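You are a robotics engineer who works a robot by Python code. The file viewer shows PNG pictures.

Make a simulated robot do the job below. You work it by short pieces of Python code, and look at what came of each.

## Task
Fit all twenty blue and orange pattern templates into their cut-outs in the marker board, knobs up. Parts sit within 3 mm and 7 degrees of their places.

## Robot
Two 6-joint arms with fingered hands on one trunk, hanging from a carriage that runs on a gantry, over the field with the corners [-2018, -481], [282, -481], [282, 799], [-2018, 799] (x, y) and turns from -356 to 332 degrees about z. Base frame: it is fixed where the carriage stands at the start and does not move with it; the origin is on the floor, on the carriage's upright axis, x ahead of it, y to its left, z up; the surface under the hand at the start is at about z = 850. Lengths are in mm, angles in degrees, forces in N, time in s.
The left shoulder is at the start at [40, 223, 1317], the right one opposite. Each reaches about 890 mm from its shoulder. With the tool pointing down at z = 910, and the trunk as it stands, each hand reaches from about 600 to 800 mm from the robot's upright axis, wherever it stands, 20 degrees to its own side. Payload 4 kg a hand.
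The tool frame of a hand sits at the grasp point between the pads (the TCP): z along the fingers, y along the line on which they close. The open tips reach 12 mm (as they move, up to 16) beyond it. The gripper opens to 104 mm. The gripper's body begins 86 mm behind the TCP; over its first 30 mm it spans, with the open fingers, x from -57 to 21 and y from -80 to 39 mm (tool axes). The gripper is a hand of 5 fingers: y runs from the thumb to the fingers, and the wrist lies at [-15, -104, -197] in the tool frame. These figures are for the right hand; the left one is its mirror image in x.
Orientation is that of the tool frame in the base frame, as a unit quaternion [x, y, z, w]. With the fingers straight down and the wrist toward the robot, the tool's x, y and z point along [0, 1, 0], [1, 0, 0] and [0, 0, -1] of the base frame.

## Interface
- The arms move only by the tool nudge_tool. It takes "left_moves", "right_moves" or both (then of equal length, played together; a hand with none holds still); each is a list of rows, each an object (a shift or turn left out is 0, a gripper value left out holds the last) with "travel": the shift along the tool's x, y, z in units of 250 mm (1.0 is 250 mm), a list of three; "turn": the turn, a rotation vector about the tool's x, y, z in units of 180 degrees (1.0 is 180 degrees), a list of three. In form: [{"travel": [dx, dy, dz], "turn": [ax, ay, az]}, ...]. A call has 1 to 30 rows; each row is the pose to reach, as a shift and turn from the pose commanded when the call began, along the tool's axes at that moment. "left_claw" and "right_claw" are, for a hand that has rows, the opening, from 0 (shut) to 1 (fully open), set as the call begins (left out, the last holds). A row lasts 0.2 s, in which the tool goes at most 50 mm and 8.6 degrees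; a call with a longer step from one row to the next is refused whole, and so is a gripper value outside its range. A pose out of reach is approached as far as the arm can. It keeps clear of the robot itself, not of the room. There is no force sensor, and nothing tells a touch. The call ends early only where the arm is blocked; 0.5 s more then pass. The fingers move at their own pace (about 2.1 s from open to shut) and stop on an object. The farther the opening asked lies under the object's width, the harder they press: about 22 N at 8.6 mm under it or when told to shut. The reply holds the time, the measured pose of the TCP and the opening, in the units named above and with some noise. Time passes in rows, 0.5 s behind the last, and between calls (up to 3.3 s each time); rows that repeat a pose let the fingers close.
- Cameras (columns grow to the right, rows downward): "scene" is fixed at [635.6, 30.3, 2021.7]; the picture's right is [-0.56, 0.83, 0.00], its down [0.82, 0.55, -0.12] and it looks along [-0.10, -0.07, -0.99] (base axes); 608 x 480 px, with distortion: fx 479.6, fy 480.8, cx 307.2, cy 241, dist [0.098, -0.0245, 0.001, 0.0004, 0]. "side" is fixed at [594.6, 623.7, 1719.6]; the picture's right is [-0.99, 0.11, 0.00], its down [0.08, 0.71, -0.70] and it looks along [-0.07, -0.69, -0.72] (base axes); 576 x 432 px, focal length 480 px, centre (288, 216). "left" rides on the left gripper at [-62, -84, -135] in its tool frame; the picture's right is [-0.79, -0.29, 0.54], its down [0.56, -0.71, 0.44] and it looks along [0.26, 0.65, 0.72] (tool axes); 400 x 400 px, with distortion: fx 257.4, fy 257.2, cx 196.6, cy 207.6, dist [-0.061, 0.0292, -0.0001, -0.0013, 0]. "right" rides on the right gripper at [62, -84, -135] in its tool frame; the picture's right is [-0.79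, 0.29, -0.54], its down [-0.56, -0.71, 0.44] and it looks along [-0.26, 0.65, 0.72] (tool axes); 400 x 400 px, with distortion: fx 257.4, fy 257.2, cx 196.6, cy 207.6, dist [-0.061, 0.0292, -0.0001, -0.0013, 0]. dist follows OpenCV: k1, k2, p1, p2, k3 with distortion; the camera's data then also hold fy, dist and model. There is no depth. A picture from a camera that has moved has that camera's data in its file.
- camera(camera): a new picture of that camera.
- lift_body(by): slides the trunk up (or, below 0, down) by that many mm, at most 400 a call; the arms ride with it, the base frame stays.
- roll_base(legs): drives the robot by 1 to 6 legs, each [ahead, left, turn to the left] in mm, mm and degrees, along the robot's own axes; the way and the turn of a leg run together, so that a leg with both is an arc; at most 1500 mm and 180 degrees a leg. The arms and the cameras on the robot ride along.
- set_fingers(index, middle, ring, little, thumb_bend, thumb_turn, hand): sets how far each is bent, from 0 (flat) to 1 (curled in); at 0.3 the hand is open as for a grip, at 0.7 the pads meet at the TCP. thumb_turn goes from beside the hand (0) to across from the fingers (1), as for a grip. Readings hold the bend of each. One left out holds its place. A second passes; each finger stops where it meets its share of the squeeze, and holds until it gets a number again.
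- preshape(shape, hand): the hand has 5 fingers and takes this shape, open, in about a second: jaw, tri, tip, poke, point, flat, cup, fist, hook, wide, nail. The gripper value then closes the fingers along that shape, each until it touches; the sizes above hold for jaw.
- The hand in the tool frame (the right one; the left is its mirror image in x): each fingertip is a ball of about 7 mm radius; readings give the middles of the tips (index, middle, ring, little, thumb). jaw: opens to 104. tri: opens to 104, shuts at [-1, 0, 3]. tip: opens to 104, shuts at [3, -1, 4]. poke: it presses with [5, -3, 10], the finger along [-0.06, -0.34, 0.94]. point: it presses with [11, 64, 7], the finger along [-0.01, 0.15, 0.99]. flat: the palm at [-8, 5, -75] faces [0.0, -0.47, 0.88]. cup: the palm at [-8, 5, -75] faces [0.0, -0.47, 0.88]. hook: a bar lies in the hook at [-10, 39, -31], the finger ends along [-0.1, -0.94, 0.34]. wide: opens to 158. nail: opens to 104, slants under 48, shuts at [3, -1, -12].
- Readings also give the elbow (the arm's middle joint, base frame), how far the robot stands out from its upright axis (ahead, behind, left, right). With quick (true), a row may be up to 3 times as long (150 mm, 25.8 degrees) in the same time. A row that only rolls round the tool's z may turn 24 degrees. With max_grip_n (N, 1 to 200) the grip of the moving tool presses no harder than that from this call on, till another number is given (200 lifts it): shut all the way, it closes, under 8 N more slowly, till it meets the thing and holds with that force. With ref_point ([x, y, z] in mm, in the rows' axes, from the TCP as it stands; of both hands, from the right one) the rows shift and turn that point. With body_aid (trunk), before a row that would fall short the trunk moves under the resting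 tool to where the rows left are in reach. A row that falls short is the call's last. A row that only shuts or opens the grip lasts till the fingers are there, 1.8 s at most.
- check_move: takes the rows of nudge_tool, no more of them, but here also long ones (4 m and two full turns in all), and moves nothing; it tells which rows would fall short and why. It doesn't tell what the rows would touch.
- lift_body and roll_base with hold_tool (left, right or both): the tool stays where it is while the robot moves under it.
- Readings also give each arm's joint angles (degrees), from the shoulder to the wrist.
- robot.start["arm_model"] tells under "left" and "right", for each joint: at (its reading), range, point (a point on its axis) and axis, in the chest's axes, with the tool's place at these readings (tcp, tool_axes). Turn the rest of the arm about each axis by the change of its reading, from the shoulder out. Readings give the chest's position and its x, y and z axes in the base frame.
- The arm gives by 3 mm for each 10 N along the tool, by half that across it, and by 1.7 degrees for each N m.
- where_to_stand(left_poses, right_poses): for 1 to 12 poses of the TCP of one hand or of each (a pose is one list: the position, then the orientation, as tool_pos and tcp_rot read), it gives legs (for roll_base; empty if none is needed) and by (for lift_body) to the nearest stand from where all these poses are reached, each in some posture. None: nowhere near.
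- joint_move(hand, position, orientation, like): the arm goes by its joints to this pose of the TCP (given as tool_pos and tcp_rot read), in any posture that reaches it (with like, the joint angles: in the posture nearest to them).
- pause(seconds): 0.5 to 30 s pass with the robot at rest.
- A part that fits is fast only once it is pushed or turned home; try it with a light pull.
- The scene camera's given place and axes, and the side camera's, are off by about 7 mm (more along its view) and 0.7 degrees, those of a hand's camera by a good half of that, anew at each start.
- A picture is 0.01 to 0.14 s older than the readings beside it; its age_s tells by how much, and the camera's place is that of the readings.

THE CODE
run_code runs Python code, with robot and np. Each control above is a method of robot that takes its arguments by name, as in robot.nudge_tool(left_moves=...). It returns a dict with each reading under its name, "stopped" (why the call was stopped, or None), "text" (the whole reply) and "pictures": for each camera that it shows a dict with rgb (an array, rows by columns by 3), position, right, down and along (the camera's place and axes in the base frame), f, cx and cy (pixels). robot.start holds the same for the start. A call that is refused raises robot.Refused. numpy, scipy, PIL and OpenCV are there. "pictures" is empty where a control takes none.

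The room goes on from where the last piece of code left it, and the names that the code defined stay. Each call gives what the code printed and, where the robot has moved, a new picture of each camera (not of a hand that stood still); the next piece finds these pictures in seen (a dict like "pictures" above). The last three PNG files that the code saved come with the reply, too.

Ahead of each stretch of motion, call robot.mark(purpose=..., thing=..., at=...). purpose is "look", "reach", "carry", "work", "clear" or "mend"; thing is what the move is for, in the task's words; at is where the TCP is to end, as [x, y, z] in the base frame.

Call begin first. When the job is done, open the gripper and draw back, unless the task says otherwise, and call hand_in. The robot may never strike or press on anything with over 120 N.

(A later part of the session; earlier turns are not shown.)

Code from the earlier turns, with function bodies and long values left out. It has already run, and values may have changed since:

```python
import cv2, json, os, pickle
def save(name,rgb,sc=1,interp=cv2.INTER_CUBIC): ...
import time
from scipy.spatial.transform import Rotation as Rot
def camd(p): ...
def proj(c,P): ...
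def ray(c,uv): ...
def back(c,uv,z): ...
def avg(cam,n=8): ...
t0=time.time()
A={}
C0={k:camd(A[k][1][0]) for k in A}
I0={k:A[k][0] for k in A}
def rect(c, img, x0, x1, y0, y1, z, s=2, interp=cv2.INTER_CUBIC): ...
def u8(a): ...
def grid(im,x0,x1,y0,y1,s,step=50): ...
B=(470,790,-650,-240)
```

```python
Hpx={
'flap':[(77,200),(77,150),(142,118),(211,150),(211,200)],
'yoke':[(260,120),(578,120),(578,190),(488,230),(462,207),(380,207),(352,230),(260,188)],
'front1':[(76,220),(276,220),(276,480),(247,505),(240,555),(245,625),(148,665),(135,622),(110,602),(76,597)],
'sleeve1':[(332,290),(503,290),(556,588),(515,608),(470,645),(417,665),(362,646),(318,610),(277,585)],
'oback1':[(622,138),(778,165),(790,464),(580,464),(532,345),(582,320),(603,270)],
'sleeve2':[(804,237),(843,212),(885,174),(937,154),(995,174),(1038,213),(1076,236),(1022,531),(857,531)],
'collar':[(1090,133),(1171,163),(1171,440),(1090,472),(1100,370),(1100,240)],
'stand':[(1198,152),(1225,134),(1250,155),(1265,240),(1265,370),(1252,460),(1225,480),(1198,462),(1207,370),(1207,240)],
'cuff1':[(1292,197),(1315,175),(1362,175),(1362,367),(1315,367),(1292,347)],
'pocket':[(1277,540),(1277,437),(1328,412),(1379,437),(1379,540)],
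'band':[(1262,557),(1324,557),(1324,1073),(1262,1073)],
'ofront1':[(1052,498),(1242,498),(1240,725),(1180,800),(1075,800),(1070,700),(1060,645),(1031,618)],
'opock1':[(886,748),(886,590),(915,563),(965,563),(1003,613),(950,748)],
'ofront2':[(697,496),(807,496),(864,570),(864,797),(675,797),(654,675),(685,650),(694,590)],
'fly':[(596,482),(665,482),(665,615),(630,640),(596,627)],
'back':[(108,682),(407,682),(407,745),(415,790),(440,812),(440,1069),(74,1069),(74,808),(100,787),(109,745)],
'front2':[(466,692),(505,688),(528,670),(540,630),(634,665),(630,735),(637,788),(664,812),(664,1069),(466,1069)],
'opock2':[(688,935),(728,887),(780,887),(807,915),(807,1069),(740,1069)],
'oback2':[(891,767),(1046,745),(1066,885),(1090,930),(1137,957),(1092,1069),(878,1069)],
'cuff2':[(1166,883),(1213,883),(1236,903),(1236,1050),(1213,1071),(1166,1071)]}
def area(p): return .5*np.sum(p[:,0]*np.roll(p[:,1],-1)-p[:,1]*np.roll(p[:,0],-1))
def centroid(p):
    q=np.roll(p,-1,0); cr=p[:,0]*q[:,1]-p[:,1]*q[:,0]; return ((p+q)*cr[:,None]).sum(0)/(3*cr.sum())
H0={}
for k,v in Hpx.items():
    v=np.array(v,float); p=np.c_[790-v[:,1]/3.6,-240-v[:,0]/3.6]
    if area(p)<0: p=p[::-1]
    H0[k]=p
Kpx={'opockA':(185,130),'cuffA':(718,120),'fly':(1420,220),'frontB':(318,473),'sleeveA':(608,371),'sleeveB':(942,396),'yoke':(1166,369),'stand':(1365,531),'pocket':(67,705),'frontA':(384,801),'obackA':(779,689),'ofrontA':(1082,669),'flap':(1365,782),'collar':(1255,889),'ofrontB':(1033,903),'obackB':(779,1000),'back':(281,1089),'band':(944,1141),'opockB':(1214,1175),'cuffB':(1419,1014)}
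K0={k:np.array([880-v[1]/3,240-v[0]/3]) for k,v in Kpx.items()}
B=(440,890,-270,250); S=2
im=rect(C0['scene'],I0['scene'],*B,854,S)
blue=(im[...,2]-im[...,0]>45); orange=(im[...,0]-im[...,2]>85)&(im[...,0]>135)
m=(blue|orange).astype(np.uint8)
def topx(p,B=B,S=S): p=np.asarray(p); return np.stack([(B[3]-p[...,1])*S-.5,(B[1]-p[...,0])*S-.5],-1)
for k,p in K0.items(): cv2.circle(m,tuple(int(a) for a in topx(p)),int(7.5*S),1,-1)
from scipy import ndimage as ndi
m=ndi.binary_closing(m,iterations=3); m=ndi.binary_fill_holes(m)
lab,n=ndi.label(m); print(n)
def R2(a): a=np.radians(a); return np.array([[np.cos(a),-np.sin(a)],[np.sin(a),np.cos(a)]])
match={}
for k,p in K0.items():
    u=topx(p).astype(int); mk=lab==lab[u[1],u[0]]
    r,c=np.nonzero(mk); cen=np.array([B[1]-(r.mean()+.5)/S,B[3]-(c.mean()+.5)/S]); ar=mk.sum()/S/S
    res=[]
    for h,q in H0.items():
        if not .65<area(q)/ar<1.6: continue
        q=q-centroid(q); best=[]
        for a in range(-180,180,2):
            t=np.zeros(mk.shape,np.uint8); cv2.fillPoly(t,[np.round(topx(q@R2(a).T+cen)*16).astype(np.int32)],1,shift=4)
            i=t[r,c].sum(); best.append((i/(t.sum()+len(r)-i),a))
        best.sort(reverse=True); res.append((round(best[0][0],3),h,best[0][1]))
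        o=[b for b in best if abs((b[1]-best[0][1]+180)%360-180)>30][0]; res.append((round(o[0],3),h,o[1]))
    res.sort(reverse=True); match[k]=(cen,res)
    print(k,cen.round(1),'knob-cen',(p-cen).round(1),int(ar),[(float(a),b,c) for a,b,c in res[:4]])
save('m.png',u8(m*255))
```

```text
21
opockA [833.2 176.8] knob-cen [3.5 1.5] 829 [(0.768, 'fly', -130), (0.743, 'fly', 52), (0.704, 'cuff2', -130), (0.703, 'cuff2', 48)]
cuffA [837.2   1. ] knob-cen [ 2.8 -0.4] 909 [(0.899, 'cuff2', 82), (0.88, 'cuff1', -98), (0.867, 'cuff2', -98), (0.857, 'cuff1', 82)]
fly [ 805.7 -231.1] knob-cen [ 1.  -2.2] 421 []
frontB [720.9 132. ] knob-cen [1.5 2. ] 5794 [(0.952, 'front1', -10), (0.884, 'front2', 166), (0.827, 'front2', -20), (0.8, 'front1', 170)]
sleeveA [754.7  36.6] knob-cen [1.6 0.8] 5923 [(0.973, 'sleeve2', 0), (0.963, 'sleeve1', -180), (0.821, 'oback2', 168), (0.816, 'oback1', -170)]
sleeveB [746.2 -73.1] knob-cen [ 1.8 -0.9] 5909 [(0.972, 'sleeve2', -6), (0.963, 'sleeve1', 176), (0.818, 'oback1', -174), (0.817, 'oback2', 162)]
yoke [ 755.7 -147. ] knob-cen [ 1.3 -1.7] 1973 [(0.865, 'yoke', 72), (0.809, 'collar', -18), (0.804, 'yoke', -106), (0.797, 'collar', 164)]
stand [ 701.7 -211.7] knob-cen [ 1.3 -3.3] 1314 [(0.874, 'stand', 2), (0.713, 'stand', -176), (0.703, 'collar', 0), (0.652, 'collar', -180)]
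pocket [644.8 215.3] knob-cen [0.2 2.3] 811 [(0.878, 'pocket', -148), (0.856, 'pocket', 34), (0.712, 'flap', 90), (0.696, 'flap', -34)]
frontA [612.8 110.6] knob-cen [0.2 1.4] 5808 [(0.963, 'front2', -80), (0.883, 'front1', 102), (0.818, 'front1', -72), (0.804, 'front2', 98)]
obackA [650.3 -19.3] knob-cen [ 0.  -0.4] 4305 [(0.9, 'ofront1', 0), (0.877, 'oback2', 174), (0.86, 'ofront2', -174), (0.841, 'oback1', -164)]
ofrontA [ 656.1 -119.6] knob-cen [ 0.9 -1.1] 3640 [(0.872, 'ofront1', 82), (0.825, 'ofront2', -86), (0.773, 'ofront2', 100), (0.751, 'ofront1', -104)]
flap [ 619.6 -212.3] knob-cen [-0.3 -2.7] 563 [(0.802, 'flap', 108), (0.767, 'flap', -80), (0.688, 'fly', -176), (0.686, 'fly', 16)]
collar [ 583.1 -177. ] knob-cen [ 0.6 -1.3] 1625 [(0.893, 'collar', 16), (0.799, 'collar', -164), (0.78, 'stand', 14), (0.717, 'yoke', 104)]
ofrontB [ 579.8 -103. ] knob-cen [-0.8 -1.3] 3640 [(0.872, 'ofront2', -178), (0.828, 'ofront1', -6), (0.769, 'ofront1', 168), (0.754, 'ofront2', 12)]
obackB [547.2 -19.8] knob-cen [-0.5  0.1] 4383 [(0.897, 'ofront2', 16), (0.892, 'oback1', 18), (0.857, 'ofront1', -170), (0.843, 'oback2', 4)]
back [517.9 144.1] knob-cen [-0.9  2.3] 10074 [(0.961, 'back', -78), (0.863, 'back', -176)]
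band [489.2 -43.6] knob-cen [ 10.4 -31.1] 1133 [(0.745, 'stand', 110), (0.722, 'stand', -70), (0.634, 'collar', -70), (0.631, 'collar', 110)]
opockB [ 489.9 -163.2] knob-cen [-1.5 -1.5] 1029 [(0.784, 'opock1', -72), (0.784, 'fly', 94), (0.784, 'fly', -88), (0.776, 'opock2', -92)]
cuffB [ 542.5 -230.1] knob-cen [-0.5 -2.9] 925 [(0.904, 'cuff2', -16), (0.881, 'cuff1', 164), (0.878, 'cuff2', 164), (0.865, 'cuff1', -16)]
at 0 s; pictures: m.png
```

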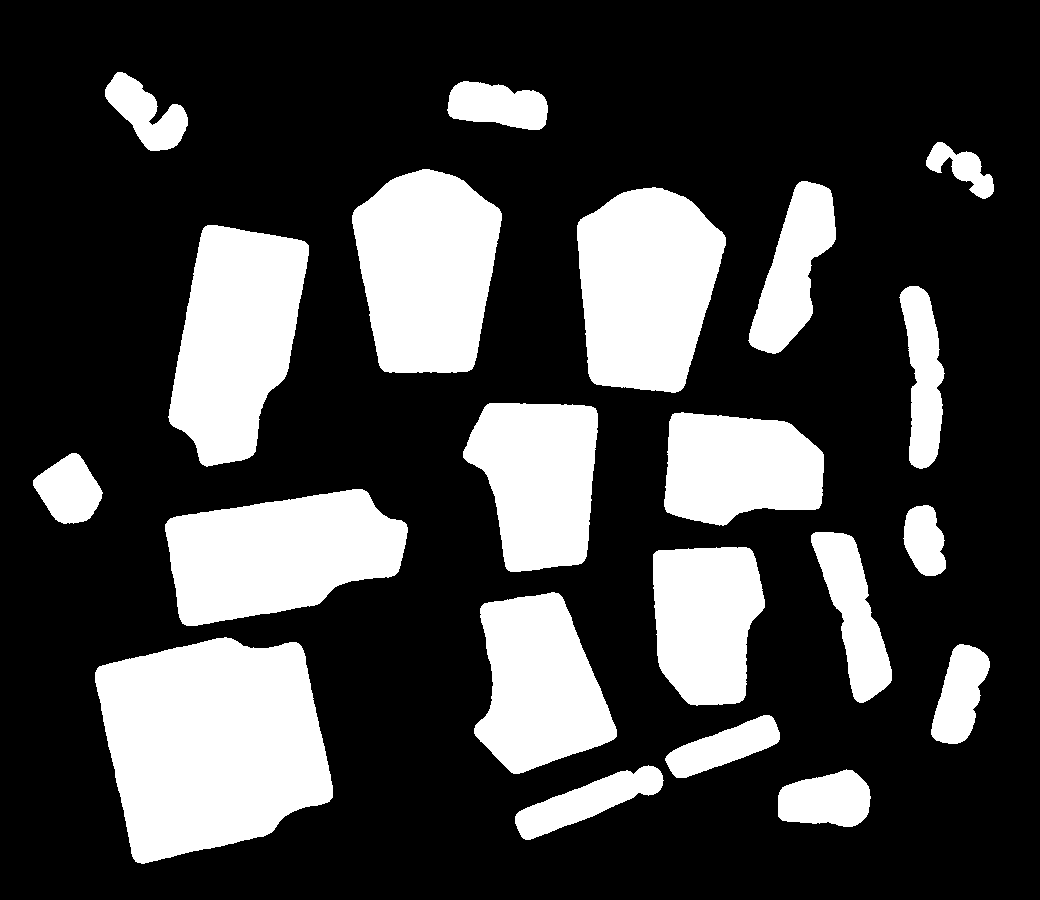

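```python
AM=robot.start['arm_model']; JI=[0,1,3,4,5,6]
class Arm:
    def __init__(s,h):
        m=AM[h]; s.h=h; s.at=np.array(m['at'])[JI]; s.rng=np.array(m['range'])[JI]; s.pt=np.array(m['point'])[JI]
        a=np.array(m['axis'])[JI]; s.ax=a/np.linalg.norm(a,axis=1)[:,None]; s.tcp=np.array(m['tcp']); 
        u,_,vt=np.linalg.svd(np.array(m['tool_axes']).T); s.R=u@vt
        s.Kx=[np.array([[0,-a[2],a[1]],[a[2],0,-a[0]],[-a[1],a[0],0]]) for a in s.ax]; s.K2=[k@k for k in s.Kx]
    def fk(s,q):
        R=np.eye(3); t=np.zeros(3); P=[];Ax=[]; d=np.radians(q-s.at); sn=np.sin(d); cs=np.cos(d)
        for i in range(6):
            P.append(R@s.pt[i]+t); Ax.append(R@s.ax[i])
            Ri=np.eye(3)+sn[i]*s.Kx[i]+(1-cs[i])*s.K2[i]
            t=t+R@(s.pt[i]-Ri@s.pt[i]); R=R@Ri
        return R@s.tcp+t,R@s.R,np.array(P),np.array(Ax)
    def ik(s,p,Rt,q0,it=30):
        q=np.array(q0,float)
        for i in range(it):
            x,R,P,Ax=s.fk(q); E=Rt@R.T
            w=cv2.Rodrigues(E)[0].ravel(); e=np.r_[p-x,w*200]
            if np.linalg.norm(e)<.05: return q,True
            J=np.r_[np.cross(Ax,x-P).T,Ax.T*200]
            dq=np.degrees(J.T@np.linalg.solve(J@J.T+9*np.eye(6),e)); mx=np.abs(dq).max()
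            if mx>20: dq*=20/mx
            q=q+dq
        return q,False
    def margin(s,q): return np.minimum(q-s.rng[:,0],s.rng[:,1]-q)
ARM={h:Arm(h) for h in('left','right')}
Rdown=np.array([[0,1,0],[1,0,0],[0,0,-1.]]).T
def Rz(a): return Rot.from_euler('z',a,degrees=True).as_matrix()
def Ryaw(a): return Rz(a)@Rdown
def chest(p,R,st):  # st=(x,y,heading,chest z)
    M=Rz(-st[2]); return M@(np.asarray(p,float)-[st[0],st[1],st[3]]),M@R
def yawrange(h,p,st,mg=4):
    a=ARM[h]; sg=1 if h=='right' else -1
    sh=Rz(st[2])@np.array([40,-223*sg,0])+[st[0],st[1],0]
    y0=np.degrees(np.arctan2(p[1]-sh[1],p[0]-sh[0]))
    q,ok=a.ik(*chest(p,Ryaw(y0),st),[35,28,70,0,-50,0],60)
    if not ok or a.margin(q).min()<mg: return None
    out=[]
    for d in(-1,1):
        qq=q; y=y0; why='end'
        while abs(y-y0)<200:
            q2,ok=a.ik(*chest(p,Ryaw(y+d*5),st),qq)
            if not ok: why='reach';break
            if a.margin(q2).min()<mg: why='j%d'%a.margin(q2).argmin();break
            qq=q2;y+=d*5
        out.append((int(y),why))
    return out
for st in[(200,0,0,1317),(280,0,0,1317),(280,0,0,1450),(280,0,0,1550),(280,-100,0,1450),(280,100,0,1450)]:
    print(st)
    for p in[(836,178,870),(645,217,870),(517,146,870),(650,-20,870),(757,37,870),(490,-165,870),(807,-233,870),(745,-280,870),(540,-310,870),(610,-455,870),(715,-607,870),(520,-575,870)]:
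        print('  ',p[:2],'R',yawrange('right',p,st),'L',yawrange('left',p,st))
```

```text
(200, 0, 0, 1317)
   (836, 178) R None L [(-89, 'reach'), (90, 'reach')]
   (645, 217) R None L [(-90, 'j4'), (14, 'j1')]
   (517, 146) R None L None
   (650, -20) R None L None
   (757, 37) R None L None
   (490, -165) R None L None
   (807, -233) R [(-116, 'reach'), (98, 'reach')] L None
   (745, -280) R [(-121, 'j4'), (103, 'j4')] L None
   (540, -310) R [(-106, 'j4'), (108, 'j4')] L None
   (610, -455) R [(-107, 'j4'), (102, 'j4')] L None
   (715, -607) R [(-128, 'reach'), (41, 'reach')] L None
   (520, -575) R None L None
(280, 0, 0, 1317)
   (836, 178) R None L [(-109, 'j4'), (15, 'j1')]
   (645, 217) R None L [(-91, 'j4'), (-1, 'j1')]
   (517, 146) R None L None
   (650, -20) R None L None
   (757, 37) R None L None
   (490, -165) R None L None
   (807, -233) R [(-111, 'j4'), (98, 'j4')] L None
   (745, -280) R [(-107, 'j4'), (97, 'j4')] L None
   (540, -310) R [(-71, 'j1'), (123, 'j4')] L None
   (610, -455) R [(-98, 'j4'), (-18, 'reach')] L None
   (715, -607) R [(-169, 'reach'), (70, 'reach')] L None
   (520, -575) R None L None
(280, 0, 0, 1450)
   (836, 178) R None L [(-89, 'reach'), (95, 'reach')]
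   (645, 217) R None L [(-121, 'j4'), (33, 'j1')]
   (517, 146) R None L None
   (650, -20) R None L None
   (757, 37) R None L None
   (490, -165) R [(18, 'j1'), (118, 'j4')] L None
   (807, -233) R [(-116, 'reach'), (103, 'reach')] L None
   (745, -280) R [(-162, 'j5'), (162, 'j5')] L None
   (540, -310) R [(-136, 'j4'), (123, 'j4')] L None
   (610, -455) R [(-143, 'j4'), (131, 'j4')] L None
   (715, -607) R [(-124, 'reach'), (25, 'reach')] L None
   (520, -575) R [(-180, 'j5'), (139, 'end')] L None
(280, 0, 0, 1550)
   (836, 178) R None L [(-44, 'reach'), (40, 'reach')]
   (645, 217) R None L [(-171, 'j5'), (153, 'j5')]
   (517, 146) R None L [(-171, 'j5'), (-6, 'j1')]
   (650, -20) R None L None
   (757, 37) R None L None
   (490, -165) R [(-36, 'j1'), (168, 'j5')] L None
   (807, -233) R [(-66, 'reach'), (53, 'reach')] L None
   (745, -280) R [(-102, 'reach'), (82, 'reach')] L None
   (540, -310) R [(-166, 'j5'), (163, 'j5')] L None
   (610, -455) R [(-178, 'reach'), (91, 'reach')] L None
   (715, -607) R [(-49, 'reach'), (-29, 'reach')] L None
   (520, -575) R [(-175, 'reach'), (44, 'reach')] L None
(280, -100, 0, 1450)
   (836, 178) R None L [(-78, 'reach'), (101, 'j2')]
   (645, 217) R None L [(-123, 'j4'), (141, 'j4')]
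   (517, 146) R None L [(-123, 'j4'), (41, 'j1')]
   (650, -20) R None L None
   (757, 37) R None L [(-151, 'reach'), (-6, 'j1')]
   (490, -165) R None L None
   (807, -233) R [(-9, 'j1'), (110, 'reach')] L None
   (745, -280) R [(-24, 'j1'), (175, 'j5')] L None
   (540, -310) R [(-11, 'j1'), (118, 'j4')] L None
   (610, -455) R [(-139, 'j4'), (125, 'j4')] L None
   (715, -607) R [(-155, 'reach'), (74, 'reach')] L None
   (520, -575) R [(-141, 'j4'), (143, 'j4')] L None
(280, 100, 0, 1450)
   (836, 178) R None L None
   (645, 217) R None L None
   (517, 146) R None L None
   (650, -20) R None L None
   (757, 37) R None L None
   (490, -165) R [(-58, 'j1'), (126, 'j4')] L None
   (807, -233) R [(-122, 'reach'), (87, 'reach')] L None
   (745, -280) R [(-165, 'reach'), (114, 'reach')] L None
   (540, -310) R [(-135, 'j4'), (134, 'j4')] L None
   (610, -455) R [(-188, 'j5'), (106, 'reach')] L None
   (715, -607) R [(-85, 'reach'), (-20, 'reach')] L None
   (520, -575) R [(-181, 'reach'), (38, 'reach')] L None
at 0 s; pictures: none, as the robot has not moved
```

```python
lib=r'''
import numpy as np, cv2, scipy.sparse as sp, scipy.sparse.linalg as spl
from scipy import ndimage as ndi
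def rv2R(r): return cv2.Rodrigues(np.asarray(r,float))[0]
def corrected(c,d):
    # d: shift (camera axes, mm) and turn (camera axes, rad)
    c=dict(c); c['position']=c['position']+c['R'].T@d[:3]; c['R']=rv2R(d[3:]).T@c['R']; return c
def camof(pic,extra=True):
    d=G['cam'][pic['cam']]+(pic['d'] if extra else 0)
    return corrected(pic['c'],d)
def edges(poly,step,trim):
    I=[];Sx=[]
    n=len(poly)
    for i in range(n):
        L=np.linalg.norm(poly[(i+1)%n]-poly[i]); tr=min(trim,L*.35)
        m=max(1,int(round((L-2*tr)/step))+1)
        s=np.linspace(tr,L-tr,m)/L if m>1 else np.array([.5])
        I+= [i]*m; Sx+=list(s)
    return np.array(I),np.array(Sx)
def epts(poly,I,Sx):
    a=poly[I]; b=poly[(I+1)%len(poly)]; t=b-a; t=t/np.linalg.norm(t,axis=1)[:,None]
    return a+(b-a)*Sx[:,None],t,np.c_[t[:,1],-t[:,0]]
def profiles(img,c,X,T,N,L):
    u=proj(c,X); ut=proj(c,X+T*.5)-u; ut/=np.linalg.norm(ut,axis=1)[:,None]
    n=np.c_[ut[:,1],-ut[:,0]]; sg=np.sign(((proj(c,X+N*.5)-u)*n).sum(1)); n*=sg[:,None]
    o=np.arange(-L,L+.01,.25); pr=0
    for k in(-.7,0,.7):
        q=(u[:,None,:]+n[:,None,:]*o[None,:,None]+ut[:,None,:]*k).astype(np.float32)
        pr=pr+cv2.remap(img,q[...,0],q[...,1],cv2.INTER_CUBIC)/3
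    h,w=img.shape[:2]; front=((X-c['position'])@c['R'][2])>30
    ok=front&(u[:,0]>L+3)&(u[:,0]<w-L-4)&(u[:,1]>L+3)&(u[:,1]<h-L-4)
    return u,n,o,pr,ok
def peak(f,o,W):
    # rising edge in f nearest/strongest within +-W
    g=ndi.gaussian_filter1d(f,2.0,axis=1,order=1,mode='nearest')*4
    gm=np.where(np.abs(o)[None,:]<=W,g,-1e9); j=gm.argmax(1); r=np.arange(len(j)); j=np.clip(j,1,len(o)-2)
    a,b,cc=g[r,j-1],g[r,j],g[r,j+1]; den=a-2*b+cc; ok=(den<0)&(b>=a)&(b>=cc)
    x=o[j]+.25*np.where(ok,.5*(a-cc)/np.where(ok,den,-1),0)
    return x,b,ok,j
def at(pr,j,k):
    r=np.arange(len(j)); return pr[r,np.clip(j+k,0,pr.shape[1]-1)]
def isblue(v): return (v[:,2]-v[:,0]>.28*v[:,2])&(v[:,2]>85)
def isorange(v): return (v[:,0]-v[:,2]>.5*v[:,0])&(v[:,0]>95)&(v[:,1]<.73*v[:,0])
def piece_frame(name,pose):
    # pose: x,y,angle of the hole's outline about its middle
    return G['cen'][G['hole'][name]],R2(pose[2]),np.array(pose[:2])
def knobs(state):
    out=[]
    for k,v in state.items():
        if v is None: continue
        pose=G['pose'][(k,v)]; z=(G['zt'] if v=='table' else G['zt']+G['hf'])+G['th']
        out.append(np.r_[pose[:2]+R2(pose[2])@G['knob'][k],z])
    return np.array(out).reshape(-1,3)
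def hidden(c,X,KN,pad):
    # is the sight line to X cut by a knob
    h=np.zeros(len(X),bool); d=c['position']-X; d=d/d[:,2:3]
    for k in KN:
        for z in np.linspace(0,G['kh'],5):
            q=X+d*(k[2]+z-X[:,2])[:,None]; h|=np.linalg.norm(q[:,:2]-k[:2],axis=1)<G['kr']+pad
    return h
def masked(pic,u):
    m=pic.get('mask')
    if m is None: return np.zeros(len(u),bool)
    v=np.clip(np.round(u).astype(int),0,[m.shape[1]-1,m.shape[0]-1]); return m[v[:,1],v[:,0]]
def meas_hole(pic,c,h,W,KN):
    poly=G['H'][h]; dist=np.linalg.norm(c['position']-np.r_[G['cen'][h],G['zt']]); px=dist/c['f']
    I,Sx=edges(poly,max(2.5,2*px),max(2,2*px)); p,t,n=epts(poly,I,Sx)
    far=((c['position'][:2]-p)*n).sum(1)<0
    X=np.c_[p,G['zt']+G['hf']+np.where(far,0,G['hd'])]; z=np.zeros((len(p),1))
    u,ni,o,pr,ok=profiles(pic['img'],c,X,np.c_[t,z],np.c_[n,z],W+3)
    x,g,ok2,j=peak(-pr.mean(2),o,W); k=9 if pic['cam'] in('left','right') else 6
    vi=at(pr,j,-k); vo=at(pr,j,k)
    ok&=ok2&(g>12)&(vi.min(1)>95)&(np.ptp(vi,axis=1)<30)&(vo.max(1)<.62*vi.mean(1))&(np.ptp(vo,axis=1)<32)
    um=u+ni*x[:,None]; ok&=~masked(pic,um)&~hidden(c,X,KN,2*px)
    return dict(kind='hole',name=h,I=I[ok],S=Sx[ok],far=far[ok],u=um[ok],n=ni[ok],w=np.ones(ok.sum()))
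def meas_outline(pic,c,name,Rw,tw,W,KN,onwood):
    # Rw,tw: frame of the template (origin: middle of the underside)
    h=G['hole'][name]; poly=G['H'][h]; px=np.linalg.norm(c['position']-tw)/c['f']
    I,Sx=edges(poly,max(2.,2*px),max(3,1+2*px)); p,t,n=epts(poly,I,Sx); z=np.zeros((len(p),1))
    p=p-G['cen'][h]-G['cl']*n; N=np.c_[n,z]@Rw.T; T=np.c_[t,z]@Rw.T
    face=((c['position']-(np.c_[p,z]@Rw.T+tw))*N).sum(1)>0
    X=np.c_[p,np.where(face,0,G['th'])]@Rw.T+tw
    u,ni,o,pr,ok=profiles(pic['img'],c,X,T,N,W+4)
    orange=G['orange'][name]
    top=pr[:,:4].mean(1); good=(isorange if orange else isblue)(top)
    tc=np.median(top[good&ok],0) if (good&ok).sum()>2 else np.array([200,125,55.] if orange else [70,135,220.])
    # f1: colour of the top face; f2: what is not of the template's hue
    f1=-(pr[...,0]-.7*pr[...,2]) if orange else -(pr[...,2]-.7*pr[...,0])
    if orange: f2=(pr[...,1]-pr[...,0]*tc[1]/tc[0])+.6*(pr[...,2]-pr[...,0]*tc[2]/tc[0])
    else: f2=pr[...,0]-pr[...,2]*tc[0]/tc[2]
    x1,g1,o1,j1=peak(f1,o,W); x2,g2,o2,j2=peak(f2,o,W)
    x=np.where(face,x2,x1); j=np.where(face,j2,j1); ok&=np.where(face,o2&(g2>(2 if orange else 5)),o1&(g1>8))
    k=10 if pic['cam'] in('left','right') else 6
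    vi=at(pr,j,-k); vo=at(pr,j,k); f=isorange if orange else isblue
    ok&=(f(vi)|f(at(pr,j,-k-8)))&~(f(vo)&(vo.max(1)>.75*tc.max()))
    um=u+ni*x[:,None]; ok&=~masked(pic,um)&~hidden(c,X,KN,2*px+1)
    w=np.where(face,.4 if(orange and onwood) else .7,1.)
    return dict(kind='piece',name=name,I=I[ok],S=Sx[ok],far=face[ok],u=um[ok],n=ni[ok],w=w[ok])
def pframe(name,where):
    pose=G['pose'][(name,where)]
    return Rz(pose[2]),np.r_[pose[:2],G['zt']+(0 if where=='table' else G['hf'])]
def measure(pic,W,pieces=True):
    c=camof(pic); st=pic['state']; KN=knobs(st); ms=[]
    filled={G['hole'][k] for k,v in st.items() if v=='board'}
    for h in G['H']:
        if h in filled or h in pic.get('skip',()): continue
        m=meas_hole(pic,c,h,W,KN)
        if len(m['I'])>2: ms.append(m)
    for k,v in st.items():
        if v!='table' or not pieces or k in pic.get('skip',()): continue
        m=meas_outline(pic,c,k,*pframe(k,v),W,KN,True); m['where']=v
        if len(m['I'])>2: ms.append(m)
    pic['ms']=ms; return ms
def grad(c,X,n):
    u=proj(c,X); g=np.stack([((proj(c,X+e*.05)-u)*n).sum(1)/.05 for e in np.eye(3)],1); return u,g
def camjac(c,X,g):
    q=(X-c['position'])@c['R'].T; gc=g@c['R'].T
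    return np.c_[-gc,np.cross(gc,q)]
def mpoints(m):
    if m['kind']=='hole':
        p,t,n=epts(G['H'][m['name']],m['I'],m['S'])
        return np.c_[p,G['zt']+G['hf']+np.where(m['far'],0,G['hd'])],n,np.eye(2),None
    h=G['hole'][m['name']]; p,t,n=epts(G['H'][h],m['I'],m['S']); p=p-G['cen'][h]-G['cl']*n
    Rw,tw=pframe(m['name'],m['where'])
    return np.c_[p,np.where(m['far'],0,G['th'])]@Rw.T+tw,n@Rw[:2,:2].T,Rw[:2,:2],tw
def bkey(pic,m): return (pic['cam'],m['kind'] if m['kind']=='hole' else ('o' if G['orange'][m['name']] else 'b'))
SIG={'scene':.2,'side':.3,'right':.25,'left':.25}
def bundle(pics,iters=3,verts=True,verbose=True,fixcam=False):
    idx={}; n=0
    def add(k,m):
        nonlocal n; idx[k]=n; n+=m
    for k in G['cam']: add(('cam',k),6)
    for k in('zt','hf','hd','th','cl'): add(k,1)
    for h in G['H']: add(('H',h),2*len(G['H'][h]))
    for k in G['pose']: add(('pose',k),3)
    for k in G['bias']: add(('bias',k),2)
    for i,p in enumerate(pics): add(('pic',i),6)
    for it in range(iters):
        rows=[];cols=[];vals=[];res=[];nr=0; stats={}
        def put(r,cidx,v):
            rows.append(r); cols.append(np.broadcast_to(cidx,r.shape)); vals.append(np.broadcast_to(v,r.shape))
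        for i,pic in enumerate(pics):
            c=camof(pic)
            for m in pic['ms']:
                X,nw,Rp,tw=mpoints(m); u,g=grad(c,X,m['n']); bk=bkey(pic,m); far=m['far'].astype(int)
                e=((u-m['u'])*m['n']).sum(1)+G['bias'][bk][far]
                s=SIG[pic['cam']]/m['w']; w=1/s/np.sqrt(1+(e/(2*s))**2)*pic.get('w',1); r=nr+np.arange(len(e)); nr+=len(e); res.append(e*w)
                stats.setdefault(bk,[]).append(e)
                J=camjac(c,X,g)*w[:,None]; g=g*w[:,None]
                for k in range(6): put(r,idx[('cam',pic['cam'])]+k,J[:,k]); put(r,idx[('pic',i)]+k,J[:,k])
                put(r,idx['zt'],g[:,2]); put(r,idx[('bias',bk)]+far,w)
                h=m['name'] if m['kind']=='hole' else G['hole'][m['name']]; gl=g[:,:2]@Rp; nv=len(G['H'][h])
                for k in range(2):
                    put(r,idx[('H',h)]+2*m['I']+k,gl[:,k]*(1-m['S'])); put(r,idx[('H',h)]+2*((m['I']+1)%nv)+k,gl[:,k]*m['S'])
                if m['kind']=='hole':
                    put(r,idx['hf'],g[:,2]); put(r,idx['hd'],g[:,2]*(1-far))
                else:
                    put(r,idx['th'],g[:,2]*(1-far)); put(r,idx['cl'],-(g[:,:2]*nw).sum(1)); b=idx[('pose',(m['name'],m['where']))]
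                    d=X-tw; put(r,b,g[:,0]); put(r,b+1,g[:,1]); put(r,b+2,np.radians(g[:,1]*d[:,0]-g[:,0]*d[:,1]))
        J=sp.csr_matrix((np.concatenate(vals),(np.concatenate(rows),np.concatenate(cols))),shape=(nr,n)); e=np.concatenate(res)
        Hs=(J.T@J).toarray(); b=J.T@e; pw=np.zeros(n); pv=np.zeros(n)
        def prior(k,val,sig):
            val=np.atleast_1d(val).ravel(); a=idx[k]; pw[a:a+len(val)]=1/np.asarray(sig,float)**2; pv[a:a+len(val)]=val
        for k in G['cam']:
            hand=k in('left','right')
            if fixcam: prior(('cam',k),np.zeros(6),[1e-3]*3+[1e-6]*3)
            else: prior(('cam',k),G['cam'][k],[2.5]*3+[.005]*3 if hand else [5,5,8]+[.008]*3)
        for k,(v,s) in PRI.items(): prior(k,G[k]-v,s)
        for h in G['H']: prior(('H',h),G['H'][h]-G['Hp'][h] if verts else G['H'][h]*0,1.2 if verts else 1e-3)
        for k in G['pose']: prior(('pose',k),np.zeros(3),5)
        for k in G['bias']: prior(('bias',k),G['bias'][k],.04)
        for i,p in enumerate(pics): prior(('pic',i),p['d'],p['sig'])
        Hs[np.diag_indices(n)]+=pw; dx=-np.linalg.solve(Hs,b+pw*pv)
        for k in G['cam']: G['cam'][k]=G['cam'][k]+dx[idx[('cam',k)]:][:6]
        for k in PRI: G[k]+=dx[idx[k]]
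        for h in G['H']: G['H'][h]=G['H'][h]+dx[idx[('H',h)]:][:2*len(G['H'][h])].reshape(-1,2)
        for k in G['pose']: G['pose'][k]=G['pose'][k]+dx[idx[('pose',k)]:][:3]
        for k in G['bias']: G['bias'][k]=G['bias'][k]+dx[idx[('bias',k)]:][:2]
        for i,p in enumerate(pics): p['d']=p['d']+dx[idx[('pic',i)]:][:6]
    if verbose:
        Cv=np.sqrt(np.diag(np.linalg.inv(Hs)))
        print({k:'%.2f+-%.2f'%(G[k],Cv[idx[k]]) for k in PRI})
        for k in G['cam']: print(k,G['cam'][k][:3].round(2),np.degrees(G['cam'][k][3:]).round(2),'+-',Cv[idx[('cam',k)]:][:3].round(1))
        for k,v in stats.items():
            v=np.concatenate(v); print(k,len(v),'mad %.2f'%(1.48*np.median(np.abs(v))),'bias',G['bias'][k].round(2))
def inset(poly,c):
    t=np.roll(poly,-1,0)-poly; t/=np.linalg.norm(t,axis=1)[:,None]; n=np.c_[t[:,1],-t[:,0]]; m=np.roll(n,1,0)
    return poly-c*(n+m)/(1+(n*m).sum(1))[:,None]
def pl(im,c,X,col,sc,off=(0,0),closed=True):
    if (((X-c['position'])@c['R'][2])<30).any(): return
    u=(proj(c,X)-off+.5)*sc-.5; cv2.polylines(im,[np.round(u*16).astype(np.int32)],closed,col,1,cv2.LINE_AA,4)
def ppoly(name): h=G['hole'][name]; return inset(G['H'][h],G['cl'])-G['cen'][h]
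def drawpiece(im,c,name,Rw,tw,sc,off,col=(0,255,0)):
    p=ppoly(name); pl(im,c,np.c_[p,np.full(len(p),G['th'])]@Rw.T+tw,col,sc,off)
    a=np.linspace(0,6.283,24); k=G['knob'][name]+G['kr']*np.c_[np.cos(a),np.sin(a)]
    pl(im,c,np.c_[k,np.full(24,G['th']+G['kh'])]@Rw.T+tw,(255,0,255),sc,off)
def overlay(pic,sc=3,box=None,pts=True):
    c=camof(pic); h,w=pic['img'].shape[:2]; box=box or (0,0,w,h); off=np.array(box[:2])
    im=u8(cv2.resize(pic['img'][box[1]:box[3],box[0]:box[2]],None,fx=sc,fy=sc,interpolation=cv2.INTER_CUBIC)).copy()
    for p in G['H'].values(): pl(im,c,np.c_[p,np.full(len(p),G['zt']+G['hf']+G['hd'])],(255,255,0),sc,off)
    for k,v in pic['state'].items():
        if v: drawpiece(im,c,k,*pframe(k,v),sc,off)
    if pts:
        for m in pic.get('ms',[]):
            for u,f in zip((m['u']-off+.5)*sc-.5,m['far']): cv2.circle(im,(int(round(u[0])),int(round(u[1]))),1,(0,255,255) if f else (255,0,0),-1)
    return im
'''
open('lib.py','w').write(lib); exec(lib)
asg={'opockA':('opock1',-119),'cuffA':('cuff1',-98),'fly':('fly',55),'frontB':('front1',-10),'sleeveA':('sleeve2',0),'sleeveB':('sleeve1',175),'yoke':('yoke',72),'stand':('stand',2),'pocket':('pocket',-147),'frontA':('front2',-80),'obackA':('oback2',175),'ofrontA':('ofront1',84),'flap':('flap',106),'collar':('collar',16),'ofrontB':('ofront2',-178),'obackB':('oback1',19),'back':('back',-78),'band':('band',-70),'opockB':('opock2',-96),'cuffB':('cuff2',-16)}
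cs=C0['scene']['position']
G=dict(zt=848.,hf=4.,hd=4.,th=4.,cl=1.,kh=15.,kr=6.,cam={k:np.zeros(6) for k in C0},H={k:v.copy() for k,v in H0.items()})
G['Hp']={k:v.copy() for k,v in H0.items()}; G['cen']={k:centroid(v) for k,v in H0.items()}
G['hole']={k:v[0] for k,v in asg.items()}; G['orange']={k:(k[0]=='o' or k in('fly','band')) for k in asg}
G['knob']={k:np.zeros(2) for k in asg}; G['pose']={}
for k in asg:
    p=K0[k]+(cs[:2]-K0[k])*15/(cs[2]-854); G['pose'][(k,'table')]=np.r_[p,asg[k][1]]
G['bias']={(c,k):np.zeros(2) for c in C0 for k in('hole','o','b')}
PRI=dict(zt=(850,3),hf=(4,2),hd=(4,2),th=(4,2),cl=(1,1))
STATE={k:'table' for k in asg}
def mkpic(cam,c,img,state=None):
    hand=cam in('left','right')
    return dict(cam=cam,c=c,img=np.ascontiguousarray(img,np.float32),state=dict(state or STATE),d=np.zeros(6),sig=np.array([.5]*3+[.002]*3 if hand else [1e-3]*3+[1e-6]*3))
P0={k:mkpic(k,C0[k],I0[k]) for k in C0}
G['zt']=850.
save('a.png',overlay(P0['scene'],3.5,(40,80,400,430)))
save('b.png',overlay(P0['side'],4,(110,100,340,410)))
save('c.png',overlay(P0['right'],3))
```

```text
at 0 s; pictures: a.png, b.png, c.png
```

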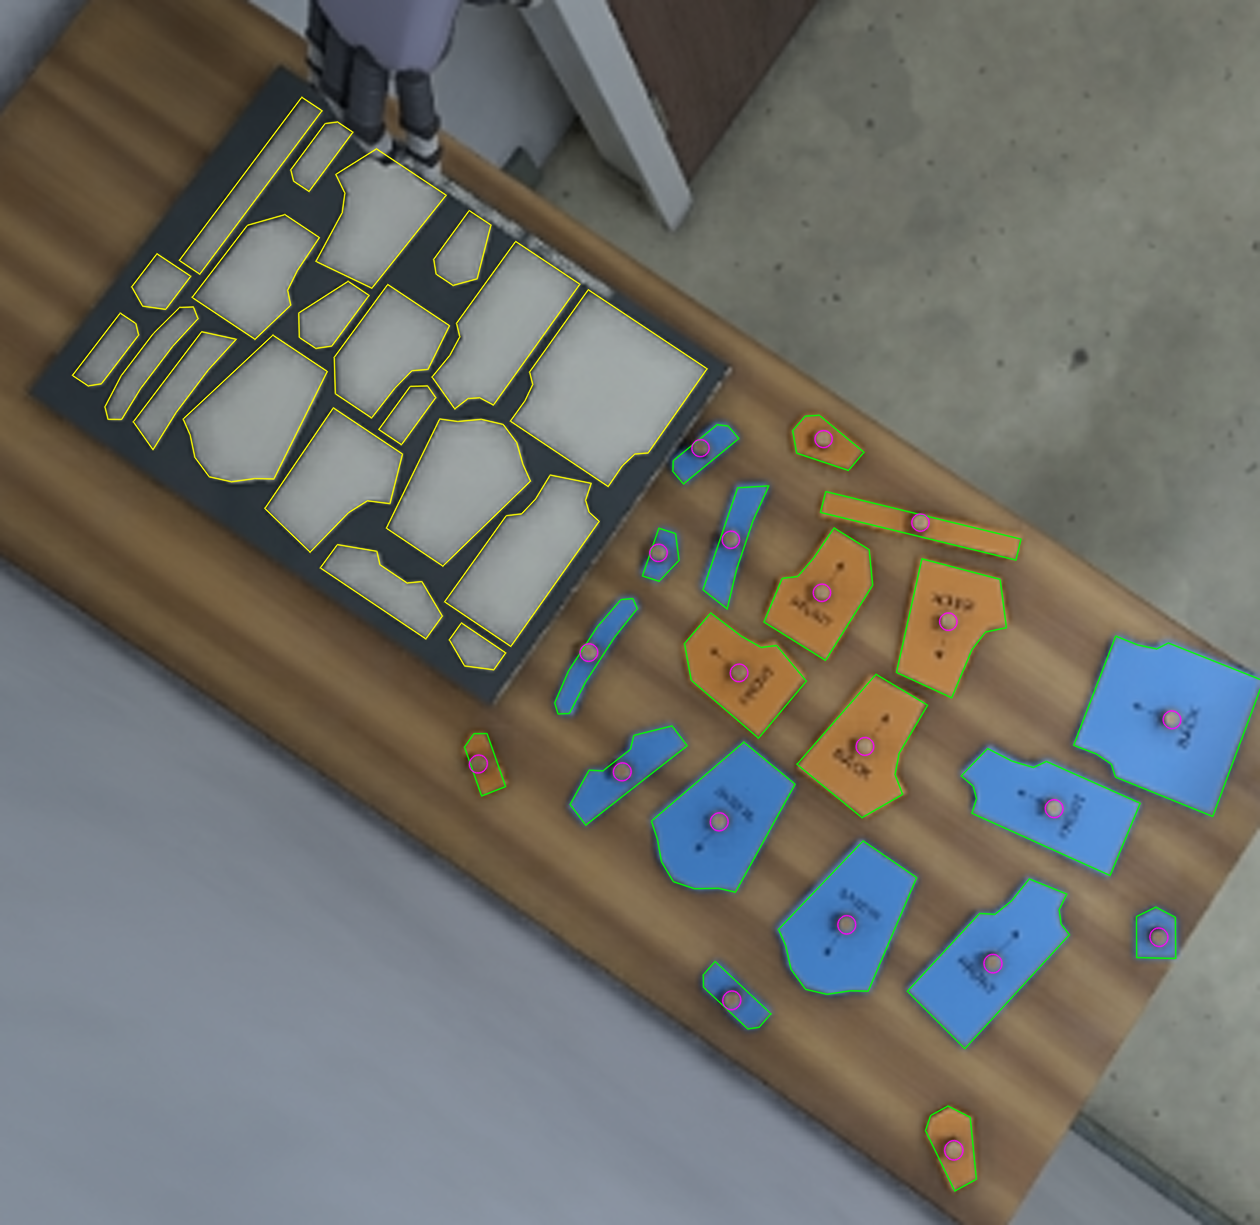

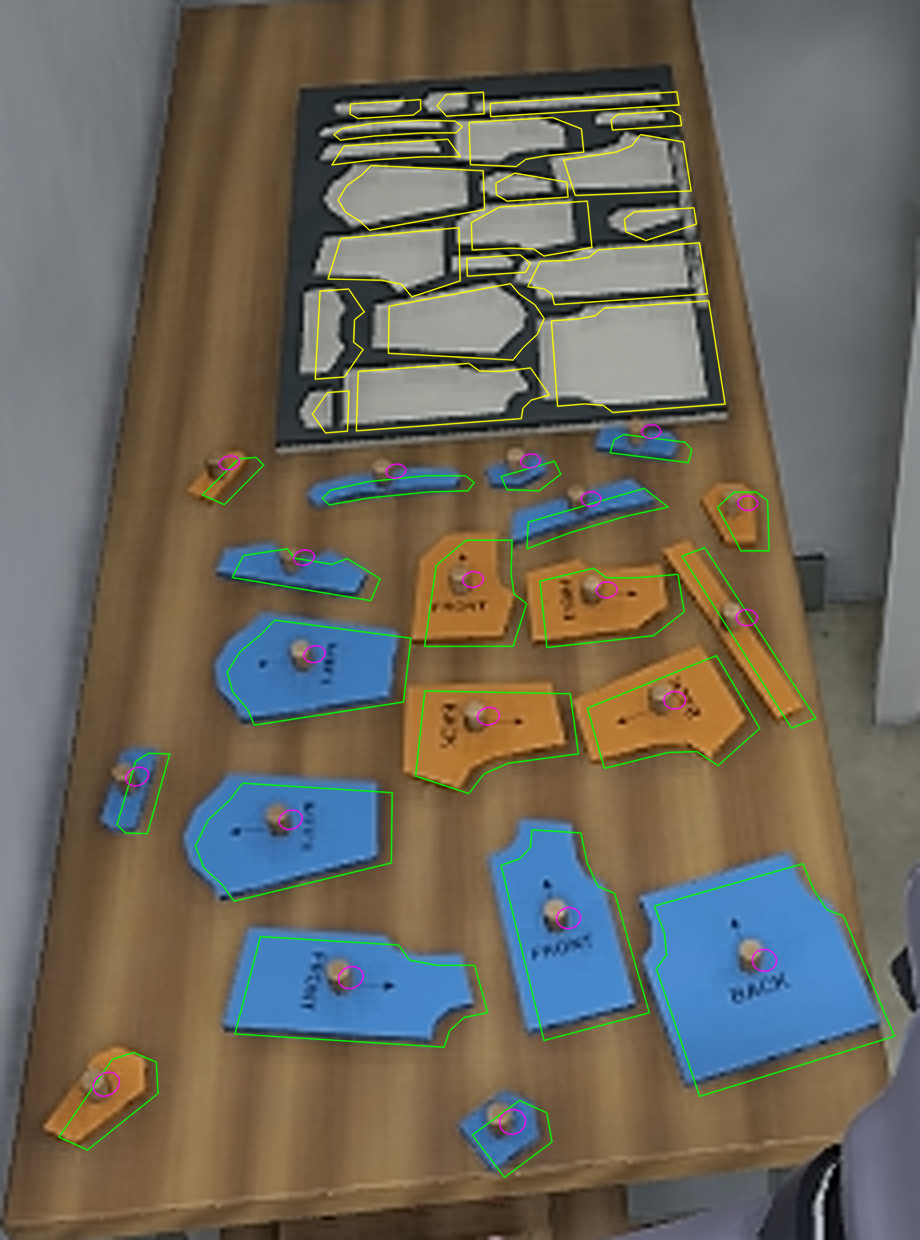

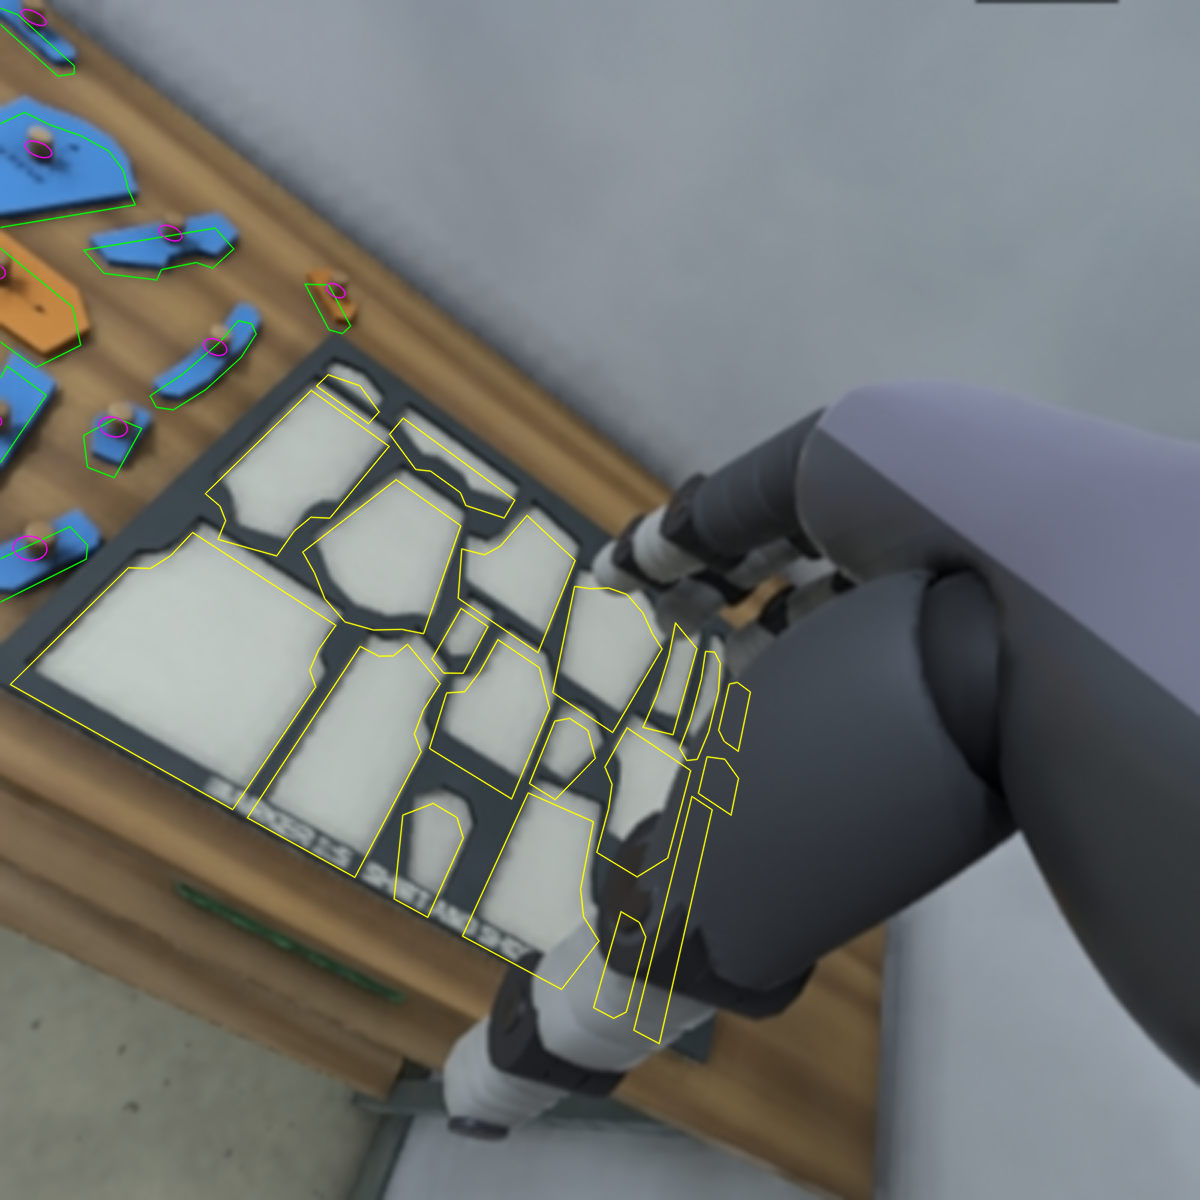

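```python
def polymask(pts,sc,shape):
    m=np.zeros(shape,np.uint8); cv2.fillPoly(m,[np.round(np.array(pts)/sc).astype(np.int32)],1); return m>0
P0['right']['mask']=polymask([(575,560),(680,460),(830,370),(1200,370),(1200,1200),(420,1200),(430,1040),(520,930),(580,900),(585,830),(650,795),(680,720),(700,670),(640,655),(635,615),(580,605)],3,(400,400))
mk=np.zeros((480,608),bool); mk[60:131,125:170]=True; P0['scene']['mask']=mk
G['cam']['side'][3:]=[-1.5/480,3.3/480,0]
G['cam']['right'][3:]=[-5/257,-3/257,0]
PICS=[P0['scene'],P0['side'],P0['right'],P0['left']]
P0['left']['skip']=set(G['H'])
for W in(4,4,3,3,2,2,1.5):
    for p in PICS: measure(p,W)
    bundle(PICS,3,verts=W<3,verbose=W<2)
save('a.png',overlay(P0['scene'],3.5,(40,80,400,430)))
save('b.png',overlay(P0['side'],4,(110,100,340,410)))
save('c.png',overlay(P0['right'],4,(0,0,280,360)))
```

```text
{'zt': '850.29+-1.66', 'hf': '3.70+-0.21', 'hd': '3.26+-0.12', 'th': '3.45+-0.19', 'cl': '-0.55+-0.06'}
scene [-5.85 -0.33 -3.74] [-0.    0.31 -0.06] +- [1.5 1.8 1.9]
side [ 2.76  1.81 -3.68] [-0.14  0.35  0.23] +- [1.1 1.3 1.7]
right [-3.94  3.8  -2.67] [-0.72 -0.13  0.42] +- [1.1 0.9 1.3]
left [-1.95  3.07 -2.18] [-0.02 -0.1   0.19] +- [2.  1.9 1.9]
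('scene', 'hole') 704 mad 0.11 bias [0.08 0.07]
('scene', 'o') 286 mad 0.16 bias [-0.1   0.16]
('scene', 'b') 441 mad 0.16 bias [-0.09  0.19]
('side', 'hole') 668 mad 0.17 bias [0.02 0.01]
('side', 'o') 302 mad 0.16 bias [-0.06  0.02]
('side', 'b') 483 mad 0.19 bias [-0.11  0.04]
('right', 'hole') 770 mad 0.21 bias [-0.04 -0.09]
('right', 'b') 138 mad 0.28 bias [-0.01  0.05]
('right', 'o') 32 mad 0.52 bias [-0.02  0.02]
('left', 'o') 21 mad 0.31 bias [-0.03 -0.  ]
('left', 'b') 4 mad 0.22 bias [ 0.   -0.01]
at 0 s; pictures: a.png, b.png, c.png
```

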